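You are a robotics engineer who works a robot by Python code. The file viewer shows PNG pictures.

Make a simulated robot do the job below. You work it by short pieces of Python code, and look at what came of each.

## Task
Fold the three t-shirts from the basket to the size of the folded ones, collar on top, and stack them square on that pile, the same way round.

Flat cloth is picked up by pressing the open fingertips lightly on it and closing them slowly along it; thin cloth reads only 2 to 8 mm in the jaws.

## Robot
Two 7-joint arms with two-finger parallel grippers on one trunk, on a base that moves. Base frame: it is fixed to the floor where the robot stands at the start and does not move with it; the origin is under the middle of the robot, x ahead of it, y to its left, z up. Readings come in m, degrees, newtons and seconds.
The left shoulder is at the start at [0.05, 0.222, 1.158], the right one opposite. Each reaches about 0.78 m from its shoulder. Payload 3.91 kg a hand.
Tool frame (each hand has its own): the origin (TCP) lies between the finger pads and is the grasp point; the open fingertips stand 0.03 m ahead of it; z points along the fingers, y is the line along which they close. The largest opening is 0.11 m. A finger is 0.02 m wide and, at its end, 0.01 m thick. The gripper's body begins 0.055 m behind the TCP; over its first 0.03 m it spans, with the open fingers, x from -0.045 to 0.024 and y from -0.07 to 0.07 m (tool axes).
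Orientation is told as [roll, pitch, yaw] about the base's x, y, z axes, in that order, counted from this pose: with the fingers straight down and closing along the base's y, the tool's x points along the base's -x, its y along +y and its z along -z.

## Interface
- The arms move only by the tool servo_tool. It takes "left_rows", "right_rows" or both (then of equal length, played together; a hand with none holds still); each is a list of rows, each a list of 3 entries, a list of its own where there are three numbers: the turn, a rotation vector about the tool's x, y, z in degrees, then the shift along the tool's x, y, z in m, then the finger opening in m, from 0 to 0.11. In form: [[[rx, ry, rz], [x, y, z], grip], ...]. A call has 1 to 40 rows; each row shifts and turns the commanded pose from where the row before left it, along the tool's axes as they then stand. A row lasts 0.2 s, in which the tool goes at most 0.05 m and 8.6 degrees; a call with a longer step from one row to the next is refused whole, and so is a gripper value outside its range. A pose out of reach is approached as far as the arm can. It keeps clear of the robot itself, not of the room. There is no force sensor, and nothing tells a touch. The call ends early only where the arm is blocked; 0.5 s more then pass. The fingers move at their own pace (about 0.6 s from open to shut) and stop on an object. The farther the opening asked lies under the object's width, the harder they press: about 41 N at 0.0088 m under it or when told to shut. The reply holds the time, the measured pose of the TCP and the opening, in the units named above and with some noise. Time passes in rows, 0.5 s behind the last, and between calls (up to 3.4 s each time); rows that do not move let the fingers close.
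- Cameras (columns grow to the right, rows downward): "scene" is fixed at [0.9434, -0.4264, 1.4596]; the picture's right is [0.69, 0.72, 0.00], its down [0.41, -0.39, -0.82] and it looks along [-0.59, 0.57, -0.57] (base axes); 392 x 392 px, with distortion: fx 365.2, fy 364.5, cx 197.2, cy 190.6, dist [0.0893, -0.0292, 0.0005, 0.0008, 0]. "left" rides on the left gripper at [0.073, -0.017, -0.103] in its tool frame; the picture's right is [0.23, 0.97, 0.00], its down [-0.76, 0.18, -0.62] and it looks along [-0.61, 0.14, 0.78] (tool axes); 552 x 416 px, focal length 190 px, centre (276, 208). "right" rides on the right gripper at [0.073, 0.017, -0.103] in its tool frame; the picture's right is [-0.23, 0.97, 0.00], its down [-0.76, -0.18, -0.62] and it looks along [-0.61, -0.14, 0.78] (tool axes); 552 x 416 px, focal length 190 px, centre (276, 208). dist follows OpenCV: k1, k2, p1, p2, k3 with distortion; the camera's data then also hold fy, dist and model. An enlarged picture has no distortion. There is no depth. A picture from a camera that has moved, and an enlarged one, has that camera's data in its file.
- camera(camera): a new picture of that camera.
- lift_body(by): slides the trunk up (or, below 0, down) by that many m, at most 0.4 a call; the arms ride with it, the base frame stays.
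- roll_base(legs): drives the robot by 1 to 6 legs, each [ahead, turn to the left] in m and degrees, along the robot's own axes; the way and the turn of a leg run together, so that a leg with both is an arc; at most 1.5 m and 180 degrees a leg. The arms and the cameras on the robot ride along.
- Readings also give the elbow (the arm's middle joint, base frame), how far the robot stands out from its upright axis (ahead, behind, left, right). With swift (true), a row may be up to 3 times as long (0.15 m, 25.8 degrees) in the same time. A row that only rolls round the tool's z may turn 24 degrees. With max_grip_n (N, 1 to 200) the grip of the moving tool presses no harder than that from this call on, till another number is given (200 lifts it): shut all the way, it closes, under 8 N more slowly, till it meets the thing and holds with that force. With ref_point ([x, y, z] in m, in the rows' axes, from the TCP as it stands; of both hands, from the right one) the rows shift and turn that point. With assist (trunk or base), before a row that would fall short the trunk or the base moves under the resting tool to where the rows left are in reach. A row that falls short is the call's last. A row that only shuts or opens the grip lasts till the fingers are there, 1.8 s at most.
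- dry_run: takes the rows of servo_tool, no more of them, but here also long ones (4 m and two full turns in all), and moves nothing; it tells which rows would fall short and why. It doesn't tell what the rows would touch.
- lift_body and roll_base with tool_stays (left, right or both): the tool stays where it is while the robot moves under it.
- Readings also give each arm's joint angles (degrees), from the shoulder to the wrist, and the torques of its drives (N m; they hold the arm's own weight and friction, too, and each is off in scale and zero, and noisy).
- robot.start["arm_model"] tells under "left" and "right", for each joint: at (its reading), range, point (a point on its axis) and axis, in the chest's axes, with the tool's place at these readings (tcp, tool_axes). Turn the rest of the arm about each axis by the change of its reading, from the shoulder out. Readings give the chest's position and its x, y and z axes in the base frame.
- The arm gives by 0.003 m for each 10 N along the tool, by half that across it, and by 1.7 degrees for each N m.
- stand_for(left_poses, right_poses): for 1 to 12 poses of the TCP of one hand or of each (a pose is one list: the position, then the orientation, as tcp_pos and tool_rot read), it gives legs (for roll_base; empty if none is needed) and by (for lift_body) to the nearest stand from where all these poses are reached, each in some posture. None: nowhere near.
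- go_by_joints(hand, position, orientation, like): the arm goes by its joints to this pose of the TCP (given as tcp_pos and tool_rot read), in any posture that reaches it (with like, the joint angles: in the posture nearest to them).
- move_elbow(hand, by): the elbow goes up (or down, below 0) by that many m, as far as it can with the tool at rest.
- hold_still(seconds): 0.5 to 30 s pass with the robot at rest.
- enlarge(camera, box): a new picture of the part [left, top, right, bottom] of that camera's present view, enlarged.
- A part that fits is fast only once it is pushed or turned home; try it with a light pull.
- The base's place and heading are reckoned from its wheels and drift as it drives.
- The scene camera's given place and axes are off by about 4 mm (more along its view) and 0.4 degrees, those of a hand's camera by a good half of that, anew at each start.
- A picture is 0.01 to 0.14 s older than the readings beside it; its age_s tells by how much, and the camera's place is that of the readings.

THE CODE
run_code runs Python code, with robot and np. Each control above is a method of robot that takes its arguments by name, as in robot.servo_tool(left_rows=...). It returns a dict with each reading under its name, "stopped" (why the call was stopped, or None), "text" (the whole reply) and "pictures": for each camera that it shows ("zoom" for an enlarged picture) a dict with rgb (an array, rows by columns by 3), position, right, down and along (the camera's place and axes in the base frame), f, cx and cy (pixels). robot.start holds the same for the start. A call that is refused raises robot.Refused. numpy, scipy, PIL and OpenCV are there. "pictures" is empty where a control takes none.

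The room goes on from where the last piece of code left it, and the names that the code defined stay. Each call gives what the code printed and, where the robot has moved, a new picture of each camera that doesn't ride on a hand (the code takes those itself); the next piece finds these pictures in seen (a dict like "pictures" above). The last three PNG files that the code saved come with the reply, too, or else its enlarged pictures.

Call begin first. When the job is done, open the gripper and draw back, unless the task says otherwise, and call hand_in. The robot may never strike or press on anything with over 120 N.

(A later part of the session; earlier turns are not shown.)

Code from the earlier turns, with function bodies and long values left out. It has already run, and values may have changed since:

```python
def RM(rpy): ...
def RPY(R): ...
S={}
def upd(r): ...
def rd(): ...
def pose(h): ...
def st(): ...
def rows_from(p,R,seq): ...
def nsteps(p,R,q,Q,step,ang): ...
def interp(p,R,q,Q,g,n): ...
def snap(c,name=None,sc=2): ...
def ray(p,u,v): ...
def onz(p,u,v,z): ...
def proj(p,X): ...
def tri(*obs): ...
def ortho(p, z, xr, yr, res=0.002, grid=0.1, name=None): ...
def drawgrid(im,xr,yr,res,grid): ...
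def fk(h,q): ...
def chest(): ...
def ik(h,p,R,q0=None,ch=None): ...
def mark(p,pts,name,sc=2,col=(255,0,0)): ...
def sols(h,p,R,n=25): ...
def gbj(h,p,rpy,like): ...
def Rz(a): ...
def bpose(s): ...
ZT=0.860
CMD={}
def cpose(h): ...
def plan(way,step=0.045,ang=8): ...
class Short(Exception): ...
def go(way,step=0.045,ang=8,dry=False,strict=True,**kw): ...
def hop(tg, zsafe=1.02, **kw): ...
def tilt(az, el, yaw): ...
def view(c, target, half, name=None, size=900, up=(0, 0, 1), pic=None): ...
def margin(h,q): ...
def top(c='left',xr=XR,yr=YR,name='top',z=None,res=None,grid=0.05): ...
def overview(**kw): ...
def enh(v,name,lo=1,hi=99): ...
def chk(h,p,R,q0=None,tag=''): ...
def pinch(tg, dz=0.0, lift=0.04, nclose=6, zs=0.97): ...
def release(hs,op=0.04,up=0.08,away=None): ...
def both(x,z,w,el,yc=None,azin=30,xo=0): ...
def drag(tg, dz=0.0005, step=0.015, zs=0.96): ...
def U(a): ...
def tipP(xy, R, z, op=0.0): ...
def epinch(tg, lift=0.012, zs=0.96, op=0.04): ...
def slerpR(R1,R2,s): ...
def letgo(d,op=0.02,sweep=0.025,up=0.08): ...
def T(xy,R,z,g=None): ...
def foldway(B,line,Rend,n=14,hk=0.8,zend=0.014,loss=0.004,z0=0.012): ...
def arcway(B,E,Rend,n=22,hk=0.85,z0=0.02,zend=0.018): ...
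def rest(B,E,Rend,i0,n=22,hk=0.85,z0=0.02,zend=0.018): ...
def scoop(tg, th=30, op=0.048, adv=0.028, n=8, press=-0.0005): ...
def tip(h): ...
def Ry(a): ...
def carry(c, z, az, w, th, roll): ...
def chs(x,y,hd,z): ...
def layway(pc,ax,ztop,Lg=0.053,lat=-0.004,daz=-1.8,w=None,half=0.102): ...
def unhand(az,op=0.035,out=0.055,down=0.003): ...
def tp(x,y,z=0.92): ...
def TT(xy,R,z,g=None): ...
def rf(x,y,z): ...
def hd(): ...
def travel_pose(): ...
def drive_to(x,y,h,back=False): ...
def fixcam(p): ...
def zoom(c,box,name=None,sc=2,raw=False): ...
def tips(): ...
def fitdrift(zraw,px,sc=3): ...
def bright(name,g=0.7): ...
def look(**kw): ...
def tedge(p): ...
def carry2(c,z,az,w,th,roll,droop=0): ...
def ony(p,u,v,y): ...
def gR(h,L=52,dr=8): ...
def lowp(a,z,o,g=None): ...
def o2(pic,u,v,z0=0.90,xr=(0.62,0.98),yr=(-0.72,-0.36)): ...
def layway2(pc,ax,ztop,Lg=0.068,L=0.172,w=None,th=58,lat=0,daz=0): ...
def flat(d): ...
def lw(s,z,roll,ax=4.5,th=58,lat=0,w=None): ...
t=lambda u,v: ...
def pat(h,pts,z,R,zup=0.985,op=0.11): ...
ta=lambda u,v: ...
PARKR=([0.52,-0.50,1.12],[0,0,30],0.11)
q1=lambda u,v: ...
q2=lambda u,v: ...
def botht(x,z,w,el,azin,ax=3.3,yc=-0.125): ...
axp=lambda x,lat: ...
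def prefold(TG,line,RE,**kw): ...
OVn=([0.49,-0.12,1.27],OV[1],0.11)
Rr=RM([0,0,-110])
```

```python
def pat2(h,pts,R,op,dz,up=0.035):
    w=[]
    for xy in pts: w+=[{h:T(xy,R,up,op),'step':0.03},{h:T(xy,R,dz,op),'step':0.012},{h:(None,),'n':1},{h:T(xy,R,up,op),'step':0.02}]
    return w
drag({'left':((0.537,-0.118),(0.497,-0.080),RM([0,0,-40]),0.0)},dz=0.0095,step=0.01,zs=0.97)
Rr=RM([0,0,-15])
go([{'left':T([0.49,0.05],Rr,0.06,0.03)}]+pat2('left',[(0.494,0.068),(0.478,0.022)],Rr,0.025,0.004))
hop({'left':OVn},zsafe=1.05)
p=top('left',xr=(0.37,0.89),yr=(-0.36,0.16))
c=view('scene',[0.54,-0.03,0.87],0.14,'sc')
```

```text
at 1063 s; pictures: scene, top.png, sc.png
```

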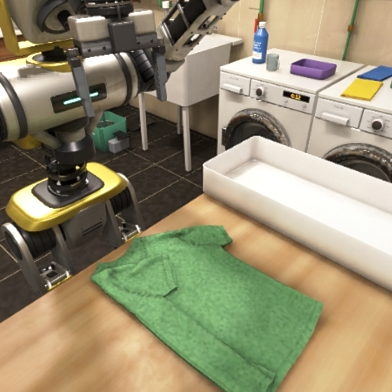

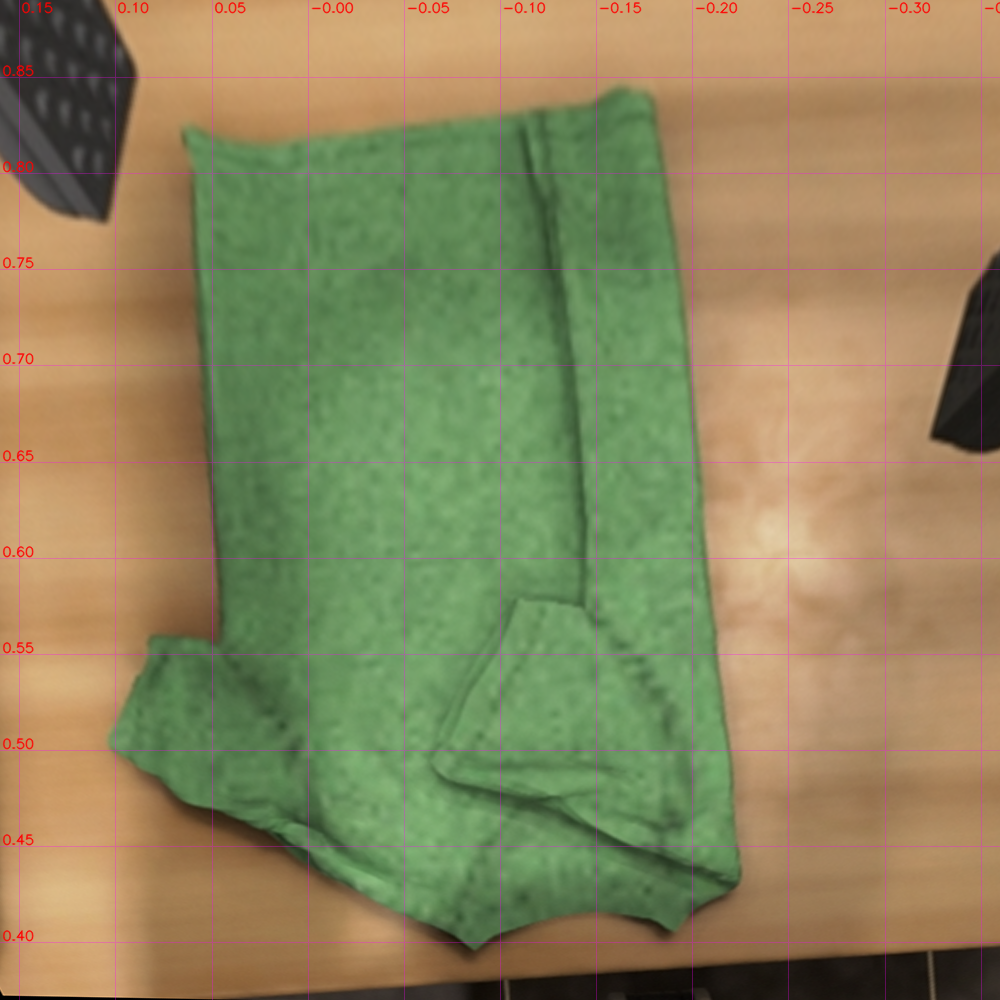

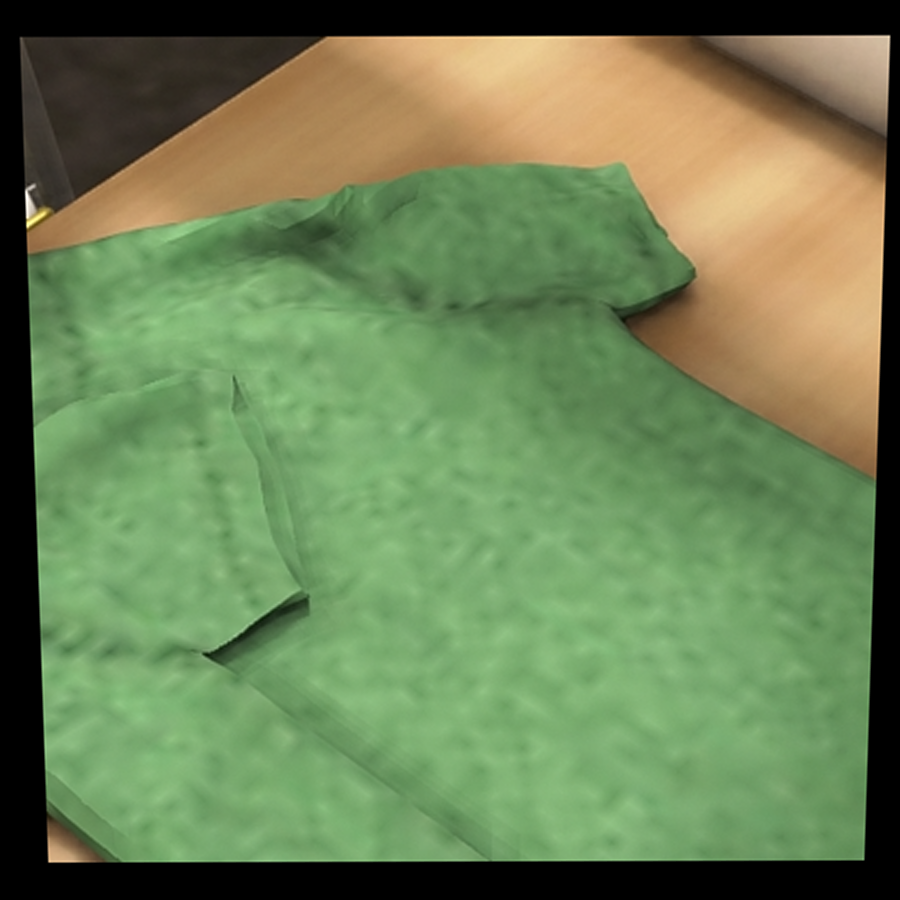

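```python
hop({'left':([0.56,0.0,1.14],[0,0,-30],0.06),'right':([0.50,-0.36,1.12],[0,0,0],0.06)},zsafe=1.12)
r=upd(robot.roll_base(legs=[[0,19]])); CMD.clear(); st()
TG={'left':((0.517,0.100),-111,tilt(-21,10,-21),0.023,0.001),'right':((0.794,0.060),-84,tilt(6,25,6),0.021,0.0005)}
RE={'left':tilt(5,10,28),'right':tilt(55,35,6)}
KW=dict(loss={'left':0.008,'right':-0.008},hk={'left':0.86,'right':0.85})
LINE=((0.45,-0.0425),6.3)
go(prefold(TG,LINE,RE,**KW),step=1,ang=90,dry=True)
hop({'left':T([0.52,0.085],tilt(-21,10,-21),0.12,0.06),'right':T([0.78,0.035],tilt(5,25,5),0.12,0.06)},zsafe=1.03)
pl=top('left',xr=(0.44,0.62),yr=(-0.04,0.14),name='tl',z=ZT+0.007,grid=0.02)
pr=top('right',xr=(0.70,0.88),yr=(-0.07,0.11),name='tr',z=ZT+0.005,grid=0.02)
```

```text
t 1066.1 base [0.196, -0.112, 22.1] chest [0.1963, -0.113, 1.1967] stopped None
  left [0.5013, 0.1118, 1.1393] [0.0, -0.5, -10.5] 0.0596 J [115.7, 33.4, -93.3, 110.8, 113.5, -92.3, 44.7] elb [0.3208, 0.3353, 1.3089]
  right [0.5678, -0.2469, 1.1195] [-0.6, -0.3, 19.4] 0.0598 J [95.9, 72.1, -69.0, 133.2, 109.7, -108.0, 67.1] elb [0.5289, -0.5126, 1.2159]
every row is in reach (rows 6)
at 1068 s; pictures: scene, tl.png, tr.png
```

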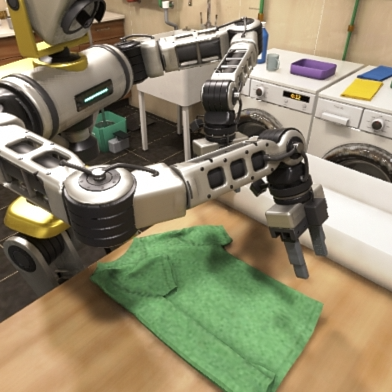

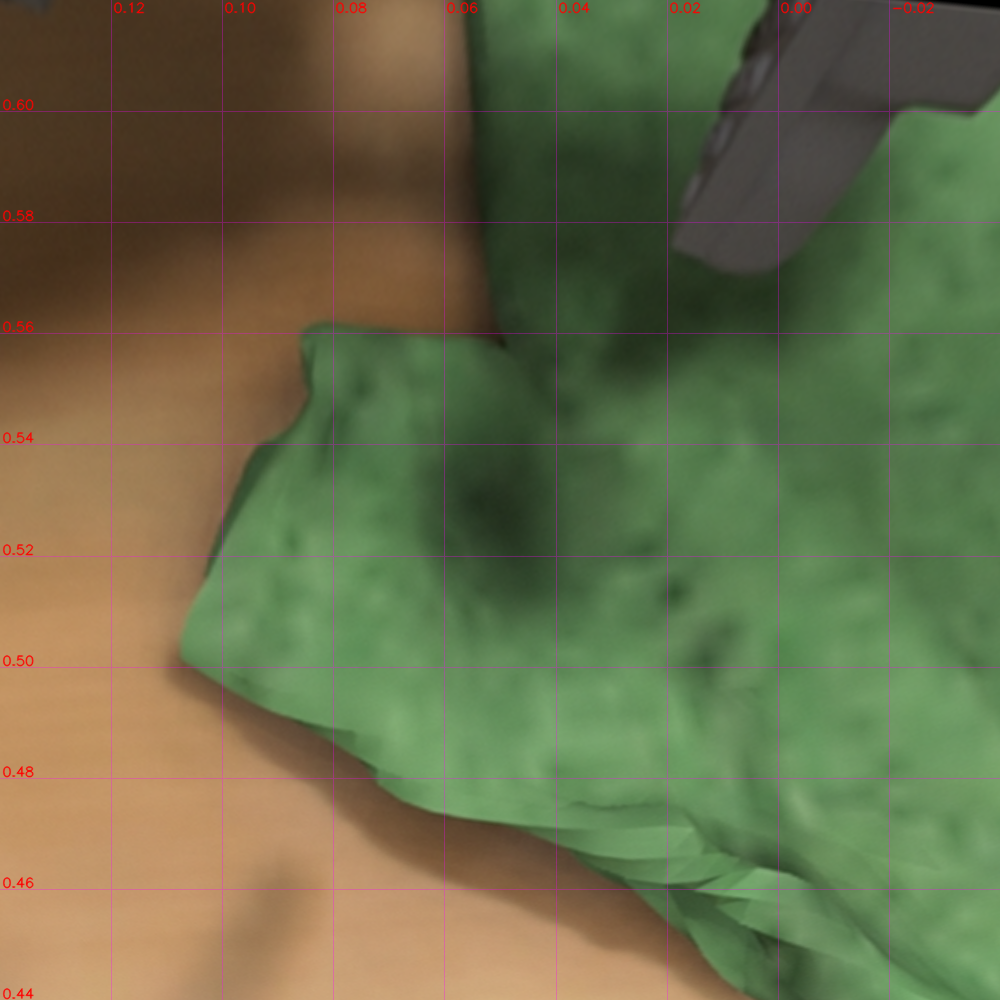

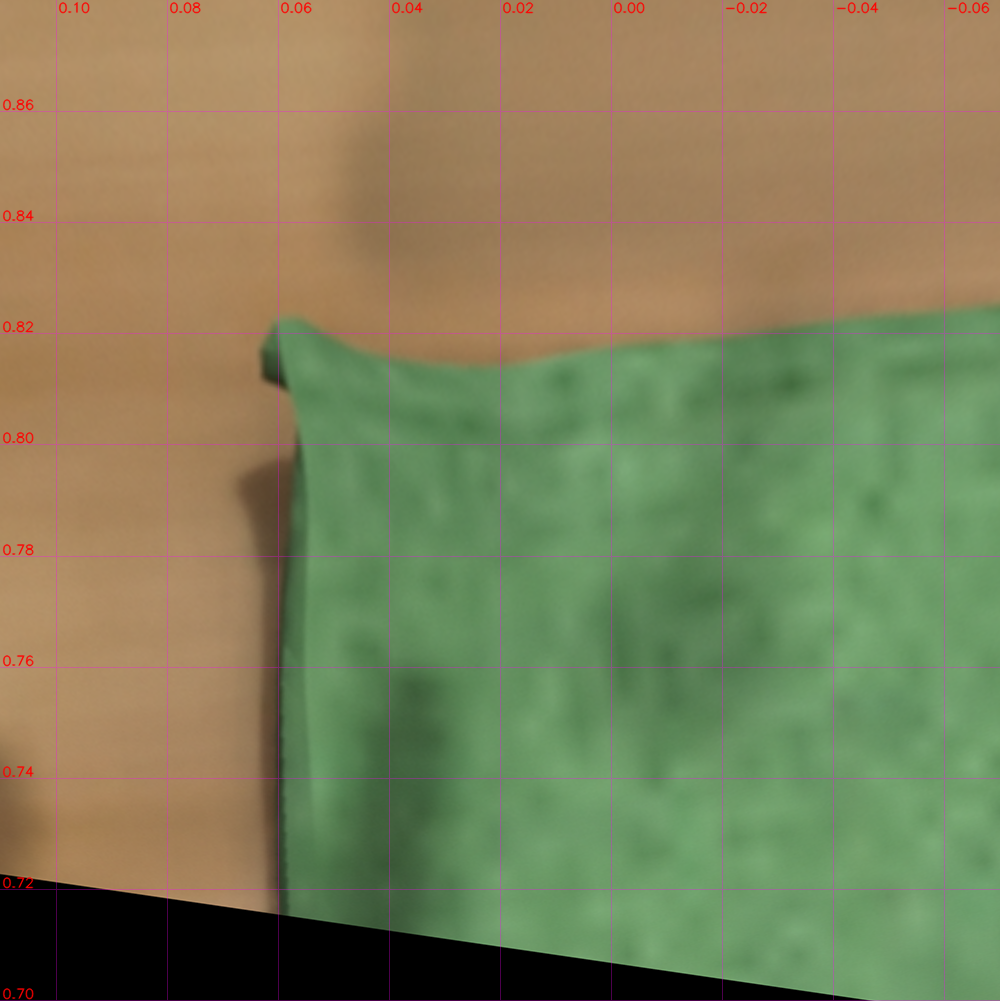

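```python
TG={'left':((0.515,0.102),-111,tilt(-21,10,-21),0.023,0.001),'right':((0.792,0.060),-84,tilt(6,25,6),0.021,0.0005)}
B=epinch(TG,lift=0.012,zs=0.96)
assert min(S['left_grip_width'],S['right_grip_width'])>0.0012
f=foldway(B,LINE,RE,zend={'left':0.02,'right':0.014},**KW)
for i,w in enumerate(f): w['left']=(w['left'][0]+np.array([-0.012,0,0])*(i+1)/len(f),w['left'][1])
go(f,step=0.03,ang=7); st()
a=view('left',tip('left')+[-0.01,0.05,-0.005],0.09,'vl')
```

```text
{'left': 0.0024, 'right': 0.0028}
t 1076.1 base [0.196, -0.1121, 22.1] chest [0.1958, -0.1129, 1.2063] stopped None
  left [0.5142, -0.1449, 0.9097] [-4.0, -9.5, 28.1] 0.0024 J [82.1, -14.4, -105.3, 94.2, 70.8, -78.1, 118.4] elb [0.449, 0.1314, 1.1626]
  right [0.7952, -0.0733, 0.9077] [27.5, -22.1, 0.5] 0.0028 J [64.8, 45.5, -80.0, 87.1, 66.0, -46.8, 60.6] elb [0.5878, -0.4055, 1.1151]
at 1076 s; pictures: scene, vl.png
```

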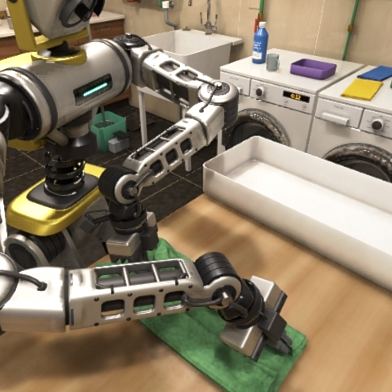

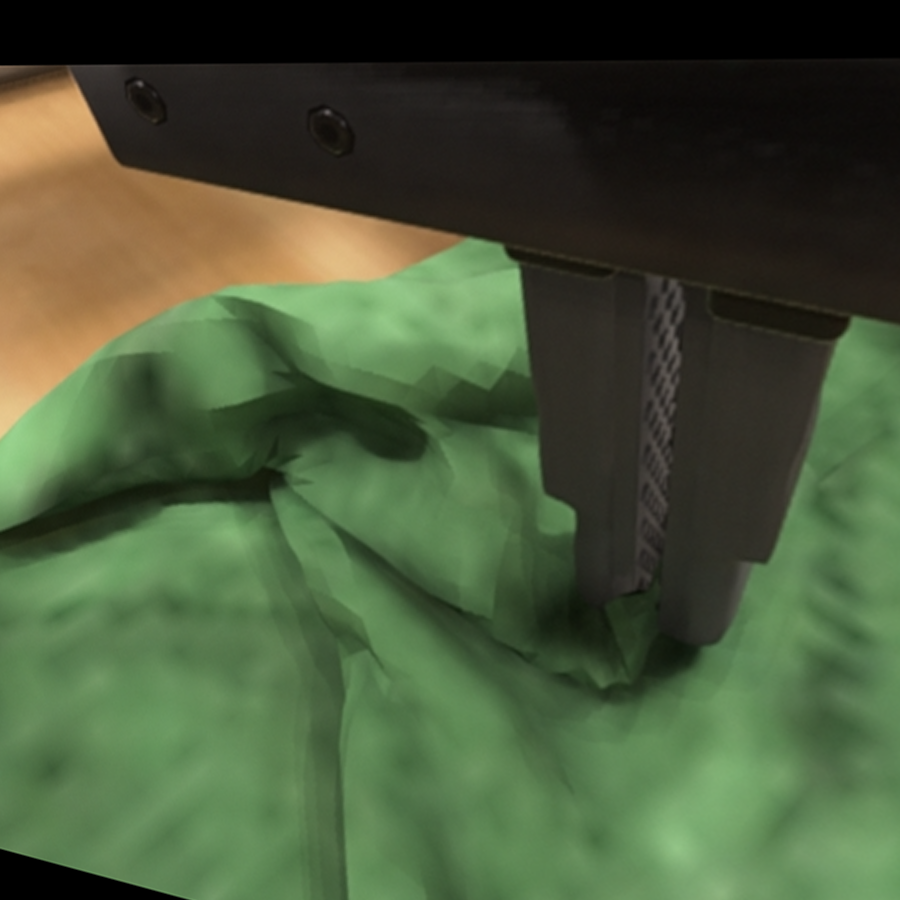

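```python
letgo({'left':-62,'right':-84},sweep=0.010)
hop({'right':([0.60,-0.28,1.10],[0,0,30],0.11),'left':([0.50,0.06,1.14],[0,0,0],0.11)},zsafe=1.0)
r=upd(robot.roll_base(legs=[[0,-19]])); CMD.clear(); st()
hop({'right':PARKR},zsafe=1.1)
hop({'left':OVn},zsafe=1.1)
p=top('left',xr=(0.37,0.89),yr=(-0.36,0.16))
c=view('scene',[0.55,-0.12,0.87],0.17,'sc')
```

```text
t 1082.5 base [0.1988, -0.1082, 3.1] chest [0.1958, -0.1121, 1.2042] stopped None
  left [0.5369, -0.0499, 1.1395] [0.3, 0.1, -18.8] 0.1097 J [102.7, 24.1, -78.9, 111.1, 106.9, -101.0, 67.8] elb [0.5009, 0.2283, 1.2704]
  right [0.5235, -0.403, 1.1008] [0.5, 0.0, 10.6] 0.1098 J [89.0, 79.8, -69.5, 129.3, 102.7, -104.8, 43.6] elb [0.345, -0.6163, 1.2099]
at 1085 s; pictures: scene, top.png, sc.png
```

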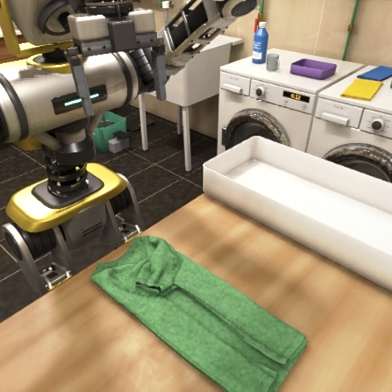

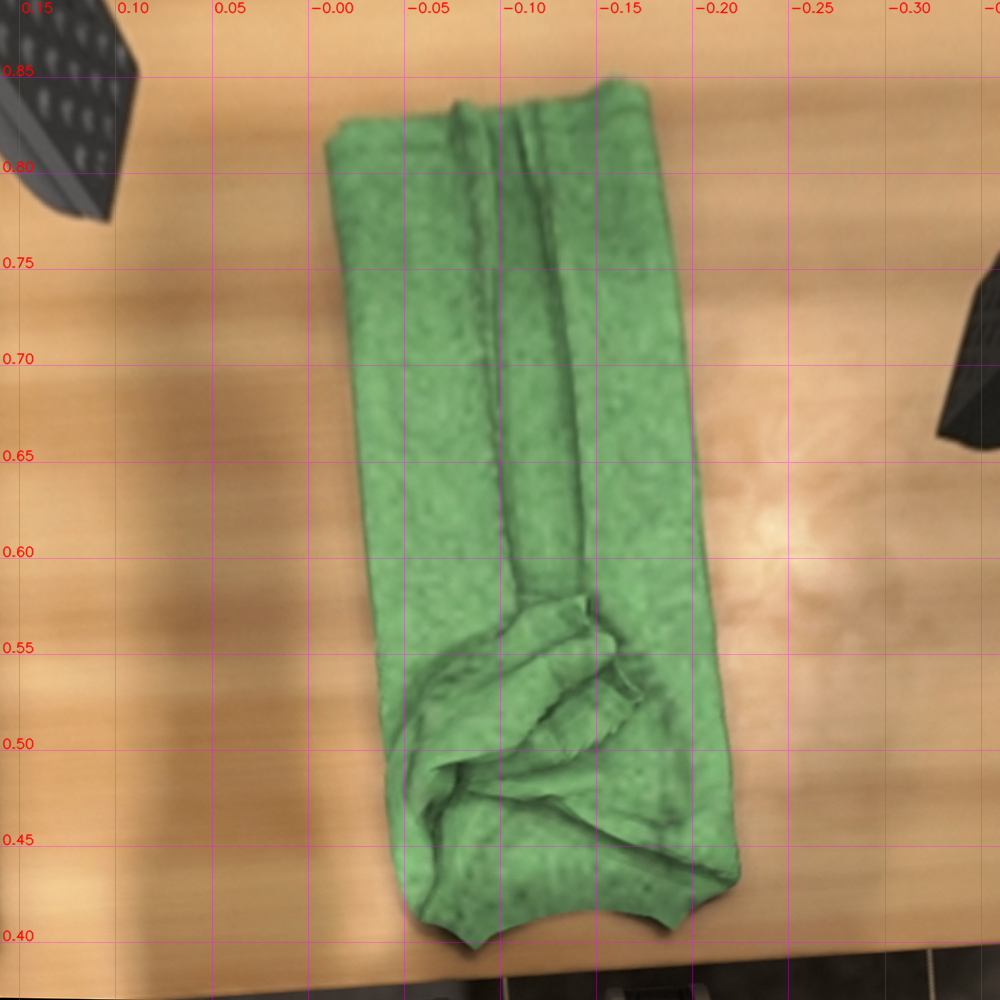

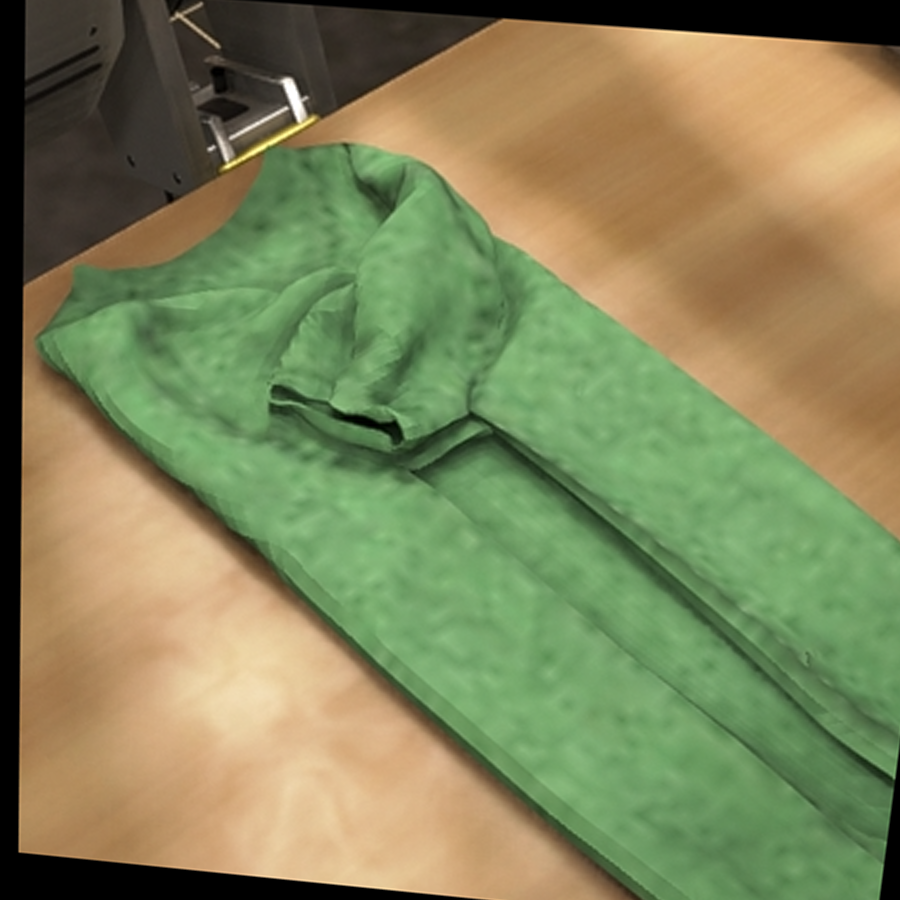

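```python
Rr=RM([0,0,-84])
hop({'left':T([0.47,-0.06],Rr,0.07,0.02)},zsafe=1.0)
go(pat2('left',[(0.468,-0.058),(0.505,-0.070),(0.52,-0.100),(0.54,-0.138)],Rr,0.018,0.008,up=0.045))
hop({'left':OVn},zsafe=1.05)
p=top('left',xr=(0.37,0.89),yr=(-0.36,0.16))
c=view('scene',[0.55,-0.12,0.87],0.17,'sc')
```

```text
at 1098 s; pictures: scene, top.png, sc.png
```

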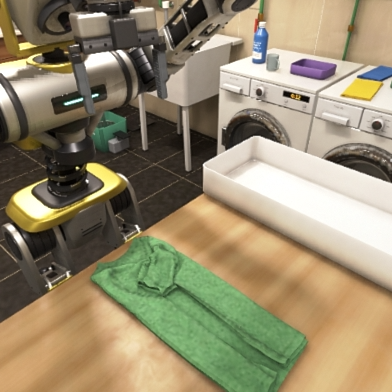

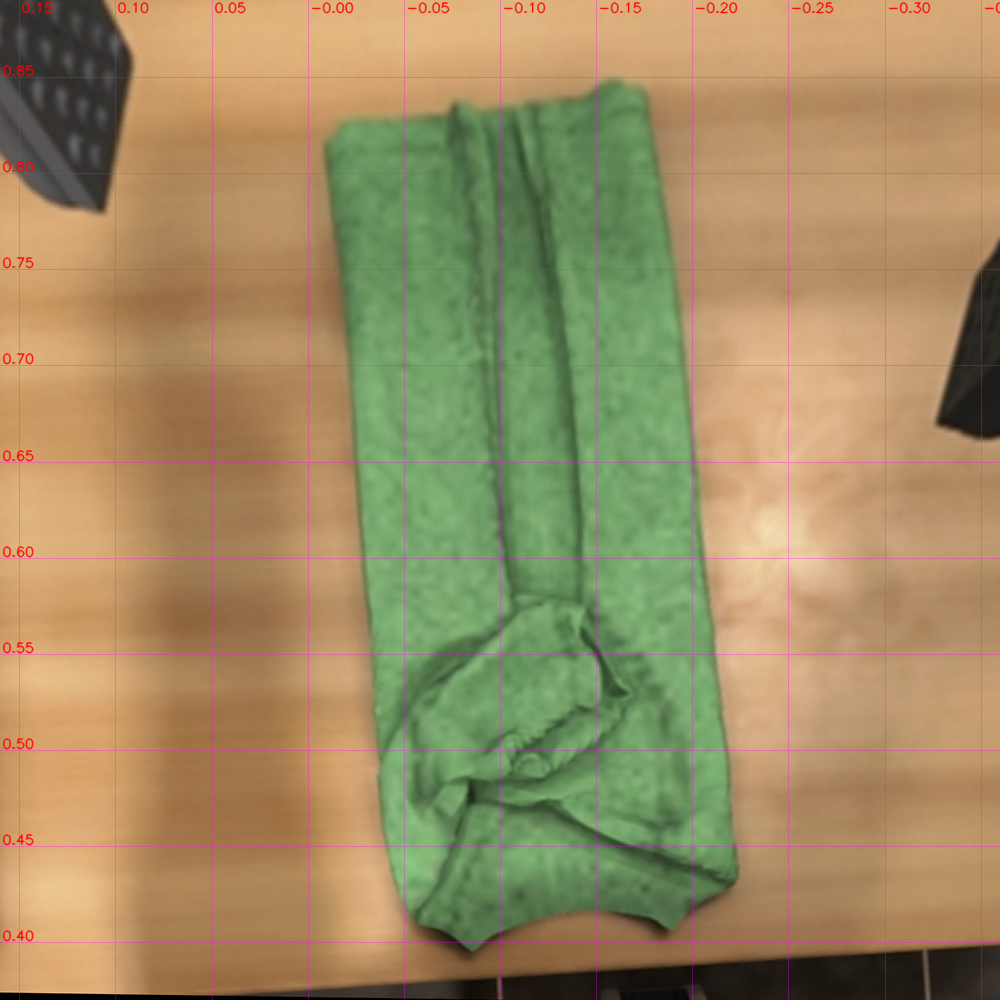

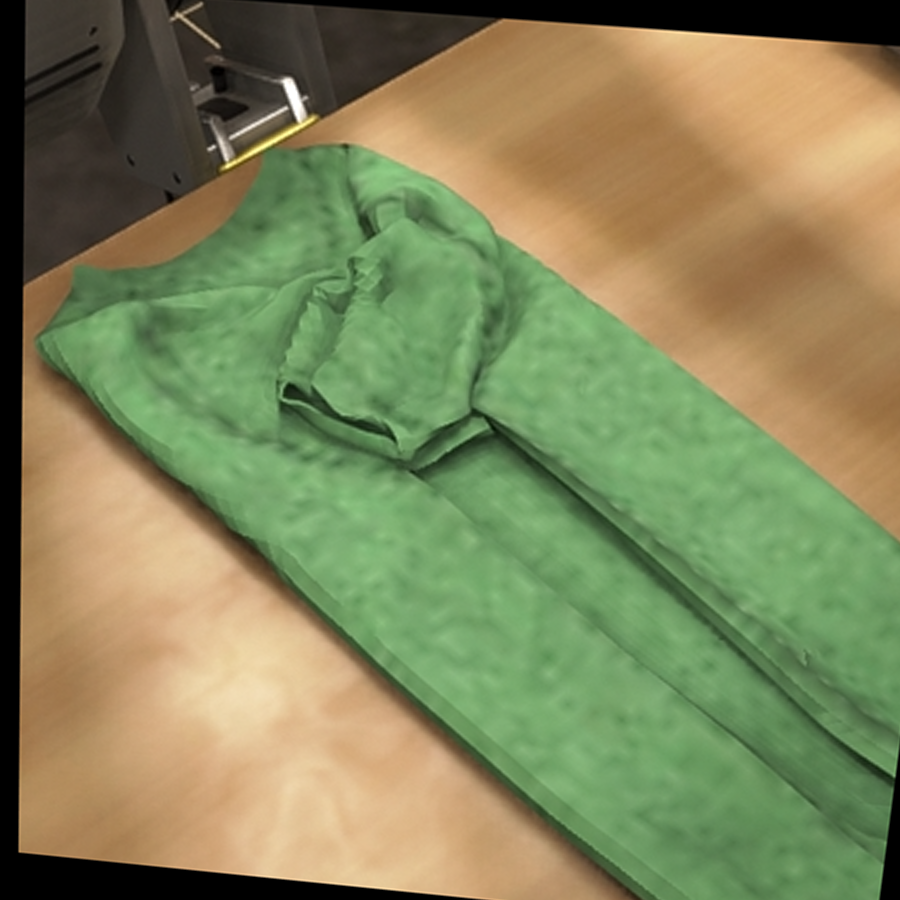

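```python
r=upd(robot.lift_body(by=-0.03)); CMD.clear()
r=upd(robot.roll_base(legs=[[0.008,0]])); CMD.clear()
AXG=5.9
def hemR(h,fw,inw=16):
    s=1 if h=='left' else -1
    return Rz(AXG)@Ry(-fw)@tilt(-90*s,inw,-90*s)
print(hemR('left',8).round(2))
TG={'left':((0.829,-0.039),180+AXG,hemR('left',8),0.024,0.0005),'right':((0.841,-0.148),180+AXG,hemR('right',8),0.024,0.0005)}
go([{h:T(np.array([*t[0],0])+U(t[1])*0.004,t[2],0.08,0.04) for h,t in TG.items()},{h:T(np.array([*t[0],0])+U(t[1])*0.004,t[2],0.0,0.04) for h,t in TG.items()}],step=1,ang=90,dry=True)
hop({h:T(np.array([*t[0],0])+U(t[1])*0.004,t[2],0.07,0.04) for h,t in TG.items()},zsafe=1.03); st()
pl=top('left',xr=(0.76,0.88),yr=(-0.11,0.01),name='tl',z=ZT+0.006,grid=0.02)
pr=top('right',xr=(0.77,0.89),yr=(-0.20,-0.08),name='tr',z=ZT+0.006,grid=0.02)
```

```text
[[-0.06  0.99  0.16]
 [ 0.96  0.1  -0.26]
 [-0.27  0.14 -0.95]]
every row is in reach (rows 2)
t 1103.1 base [0.2016, -0.1079, 3.2] chest [0.2043, -0.1118, 1.1736] stopped None
  left [0.8194, -0.0294, 0.9621] [8.5, -15.7, -86.3] 0.0406 J [85.4, 9.7, -86.3, 45.8, 92.5, -72.8, -53.4] elb [0.5376, 0.1568, 1.1505]
  right [0.8344, -0.1576, 0.96] [-8.4, -15.7, 98.1] 0.0406 J [81.5, 10.5, -74.9, 41.6, 85.0, -78.4, -65.1] elb [0.562, -0.3492, 1.1347]
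at 1103 s; pictures: scene, tl.png, tr.png
```

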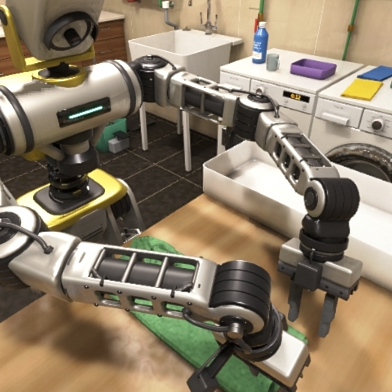

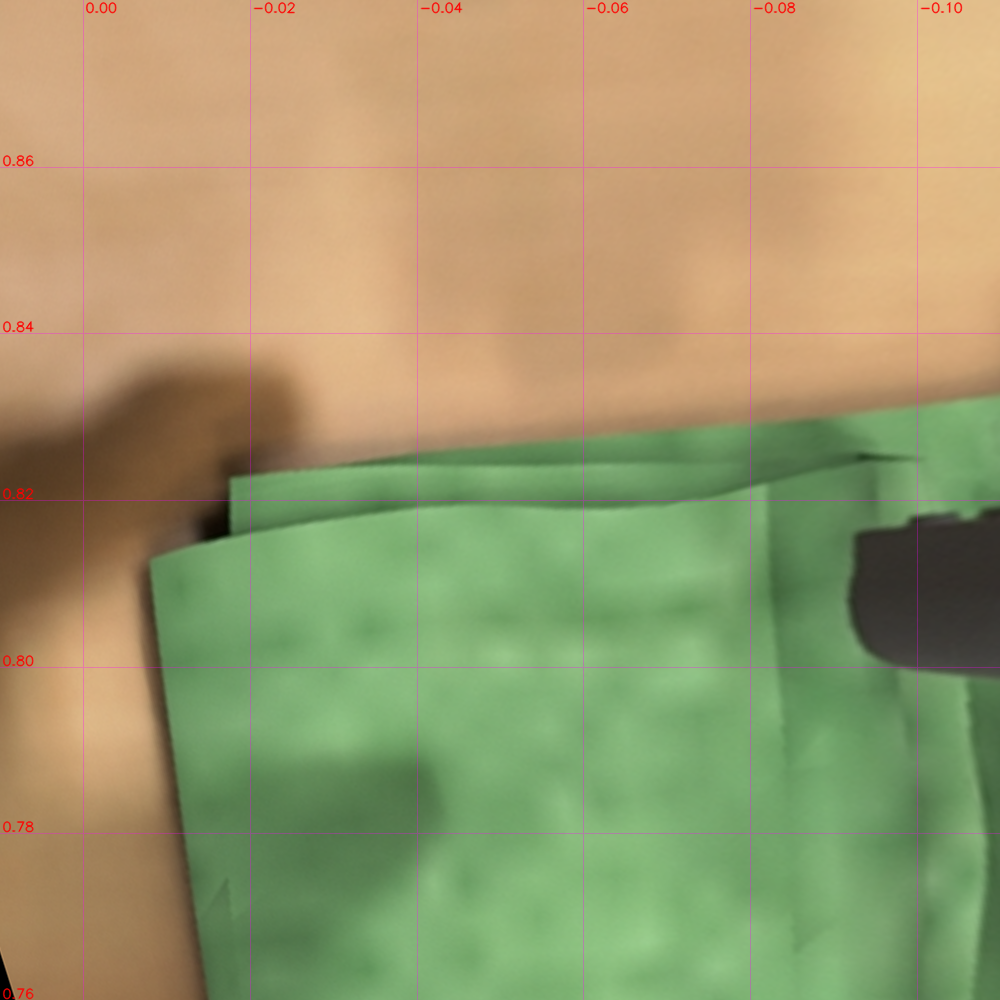

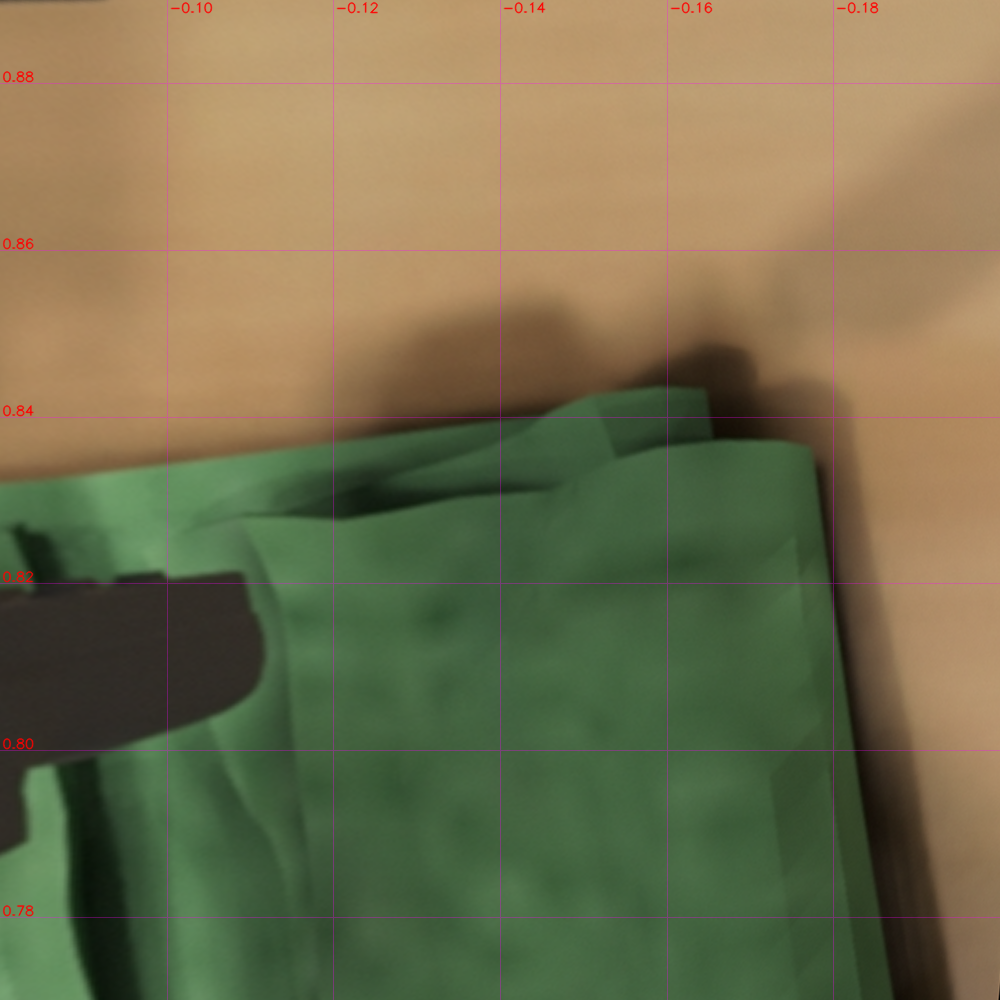

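```python
TG={'left':((0.819,-0.038),180+AXG,hemR('left',8),0.023,0.0012),'right':((0.832,-0.149),180+AXG,hemR('right',8),0.023,0.0012)}
B=epinch(TG,lift=0.03,zs=0.95,op=0.044); print(B)
a=view('left',tip('left')-[0,0,0.01],0.05,'vl'); b=view('right',tip('right')-[0,0,0.01],0.05,'vr')
```

```text
{'left': 0.0025, 'right': 0.0028}
{'left': array([ 0.7981, -0.0402,  0.    ]), 'right': array([ 0.8111, -0.1512,  0.    ])}
at 1108 s; pictures: scene, vl.png, vr.png
```

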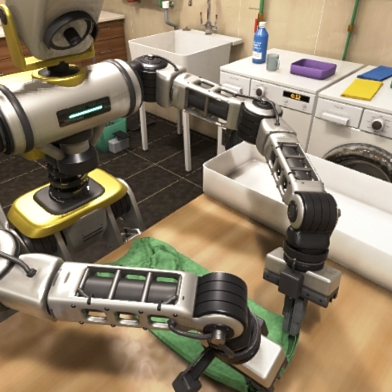

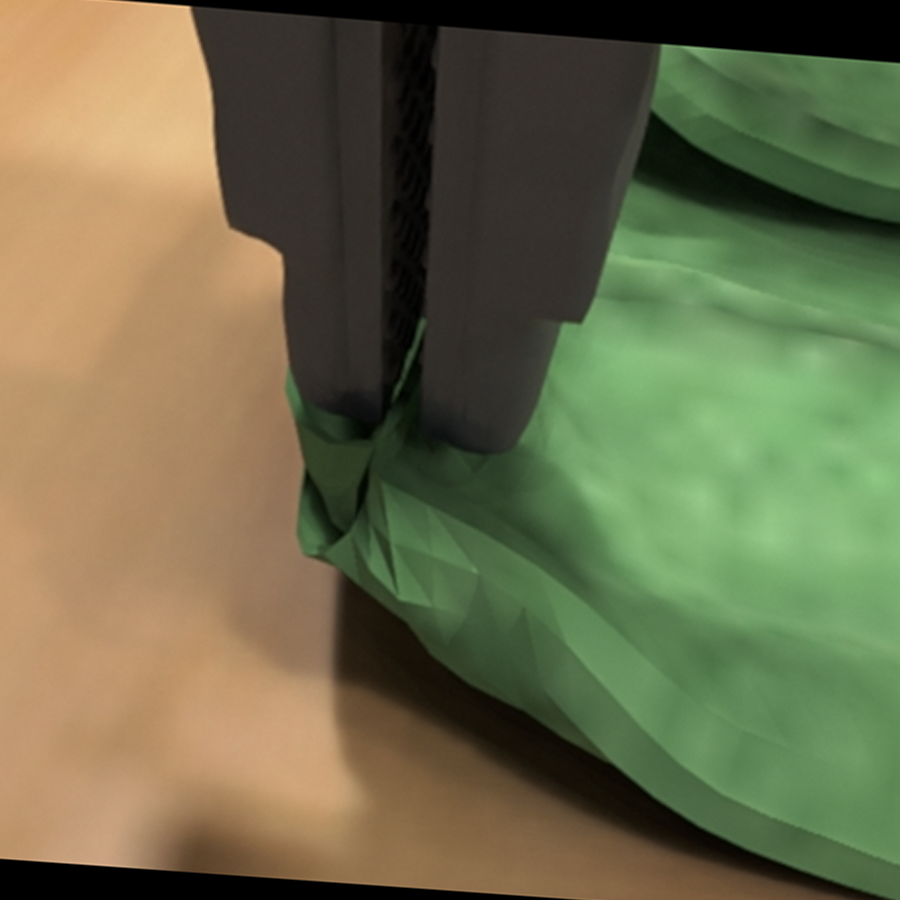

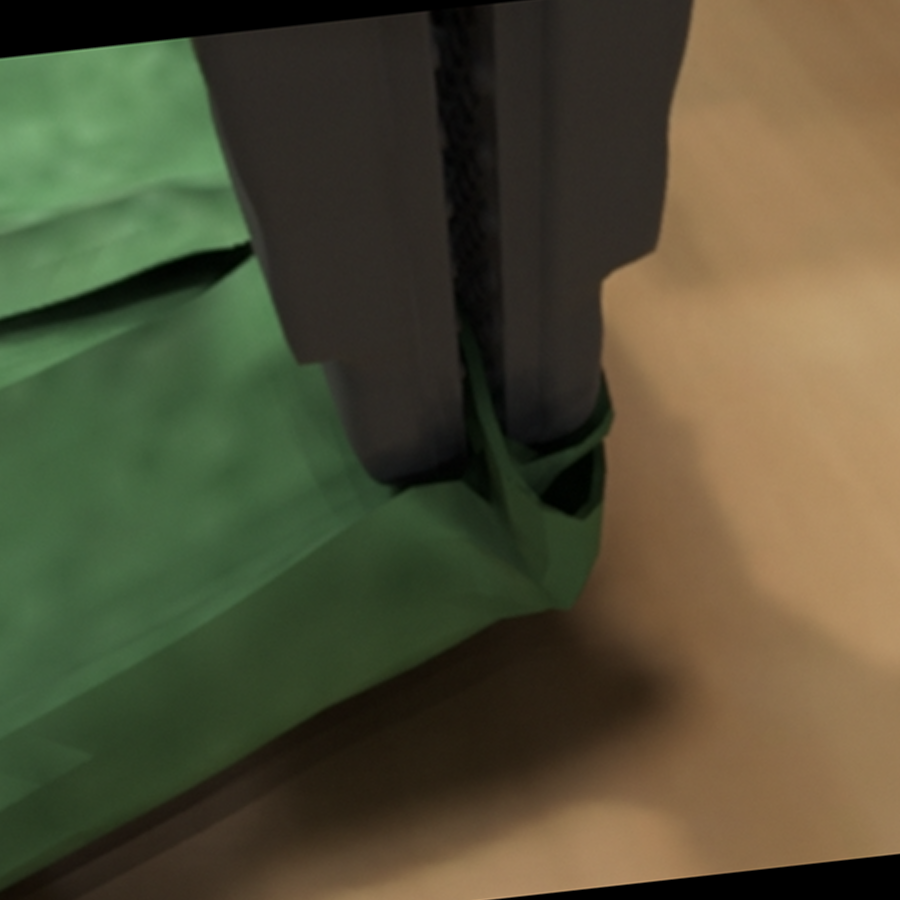

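```python
go([{h:T(B[h]+U(AXG)*0.002,TG[h][2],0.004) for h in TG}],step=0.008)
letgo({'left':AXG,'right':AXG},sweep=0.008)
zz=zoom('scene',[0,80,170,290],name='z',sc=2)
print(zz['rgb'].shape)
c0=chest()[0]
mark(zz,[np.array([c0[0],c0[1],z]) for z in(0.6,0.7,0.8,0.86,0.9,1.0)],'z',sc=2)
```

```text
(392, 392, 3)
at 1111 s; pictures: scene, z.png
```

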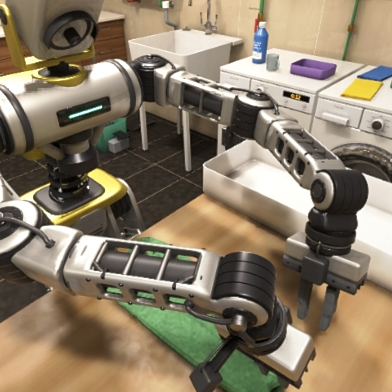

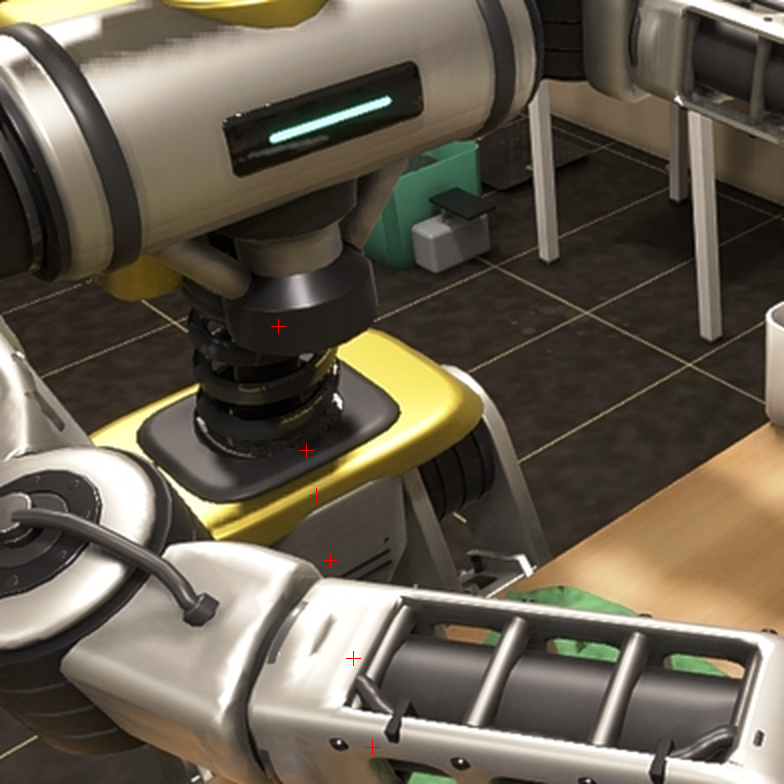

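```python
f2=lambda u,v,z:onz(zz,(u+0.5)/2-0.5,(v+0.5)/2-0.5,z).round(3)
for z in(0.80,0.85,0.90): print(z,'col base centre',f2(270,420,z),'plate FL',f2(483,410,z),'plate FR',f2(215,540,z),'front box',f2(400,490,z-0.05), 'thigh',f2(545,560,z-0.2))
print(S['text'][:1500] if 'text' in S else '')
```

```text
0.8 col base centre [ 0.009 -0.055  0.8  ] plate FL [0.122 0.082 0.8  ] plate FR [ 0.123 -0.162  0.8  ] front box [0.107 0.001 0.75 ] thigh [0.116 0.131 0.6  ]
0.85 col base centre [ 0.081 -0.084  0.85 ] plate FL [0.185 0.043 0.85 ] plate FR [ 0.187 -0.182  0.85 ] front box [ 0.167 -0.03   0.8  ] thigh [0.166 0.098 0.65 ]
0.9 col base centre [ 0.154 -0.112  0.9  ] plate FL [0.249 0.004 0.9  ] plate FR [ 0.251 -0.203  0.9  ] front box [ 0.228 -0.06   0.85 ] thigh [0.215 0.066 0.7  ]
at 1111 s; pictures: none, as the robot has not moved
```

```python
r=upd(robot.roll_base(legs=[[0.04,0]])); CMD.clear(); print(r['stopped'])
go({h:T(np.array([*t[0],0])+U(t[1])*0.004,hemR(h,-2),0.07,0.044) for h,t in TG.items()}); st()
pl=top('left',xr=(0.76,0.88),yr=(-0.11,0.01),name='tl',z=ZT+0.006,grid=0.02)
pr=top('right',xr=(0.77,0.89),yr=(-0.20,-0.08),name='tr',z=ZT+0.006,grid=0.02)
```

```text
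None
t 1113.3 base [0.2423, -0.1105, 2.8] chest [0.2433, -0.1096, 1.1738] stopped None
  left [0.8156, -0.03, 0.9641] [-1.9, -15.7, -83.6] 0.0434 J [83.5, 12.6, -82.1, 52.2, 94.0, -82.0, -48.7] elb [0.5722, 0.1769, 1.1432]
  right [0.8293, -0.1594, 0.9614] [1.9, -15.7, 95.6] 0.0436 J [79.3, 13.1, -71.5, 48.7, 86.1, -88.5, -59.2] elb [0.5982, -0.3615, 1.1254]
at 1113 s; pictures: scene, tl.png, tr.png
```

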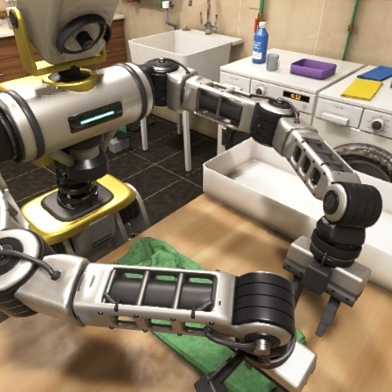

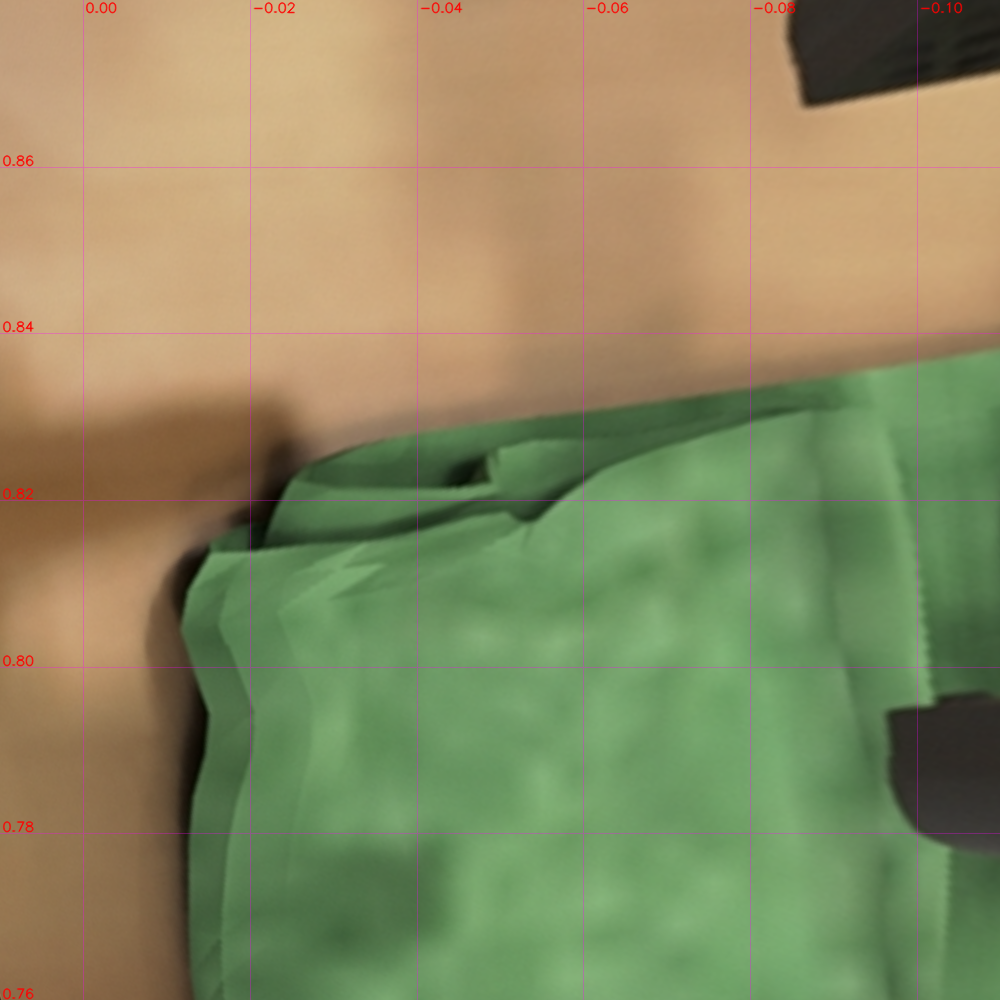

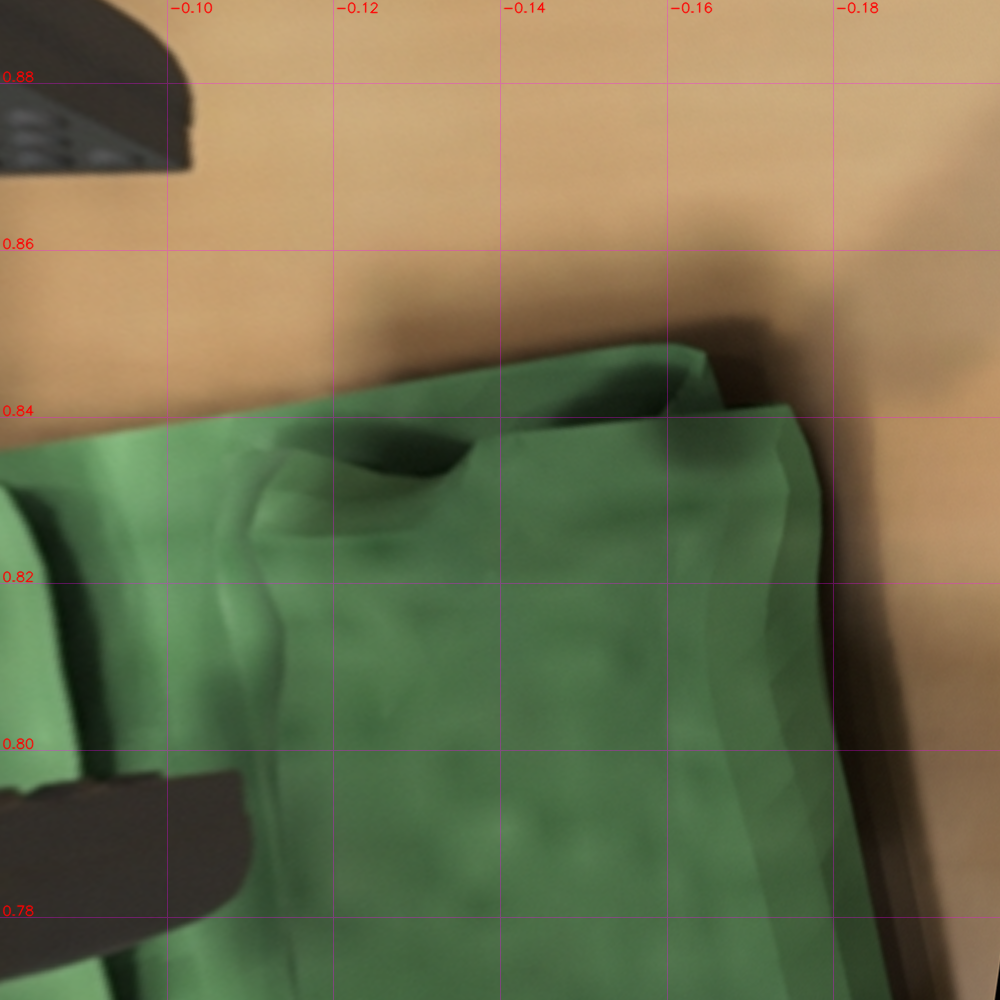

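```python
TG={'left':((0.821,-0.041),180+AXG,hemR('left',-2),0.024,-0.0006),'right':((0.837,-0.148),180+AXG,hemR('right',-2),0.024,-0.0006)}
B=epinch(TG,lift=0.035,zs=0.95,op=0.046); print(B)
a=view('left',tip('left')-[0,0,0.01],0.05,'vl'); b=view('right',tip('right')-[0,0,0.01],0.05,'vr')
```

```text
{'left': 0.0038, 'right': 0.004}
{'left': array([ 0.7991, -0.0433,  0.    ]), 'right': array([ 0.8151, -0.1503,  0.    ])}
at 1118 s; pictures: scene, vl.png, vr.png
```

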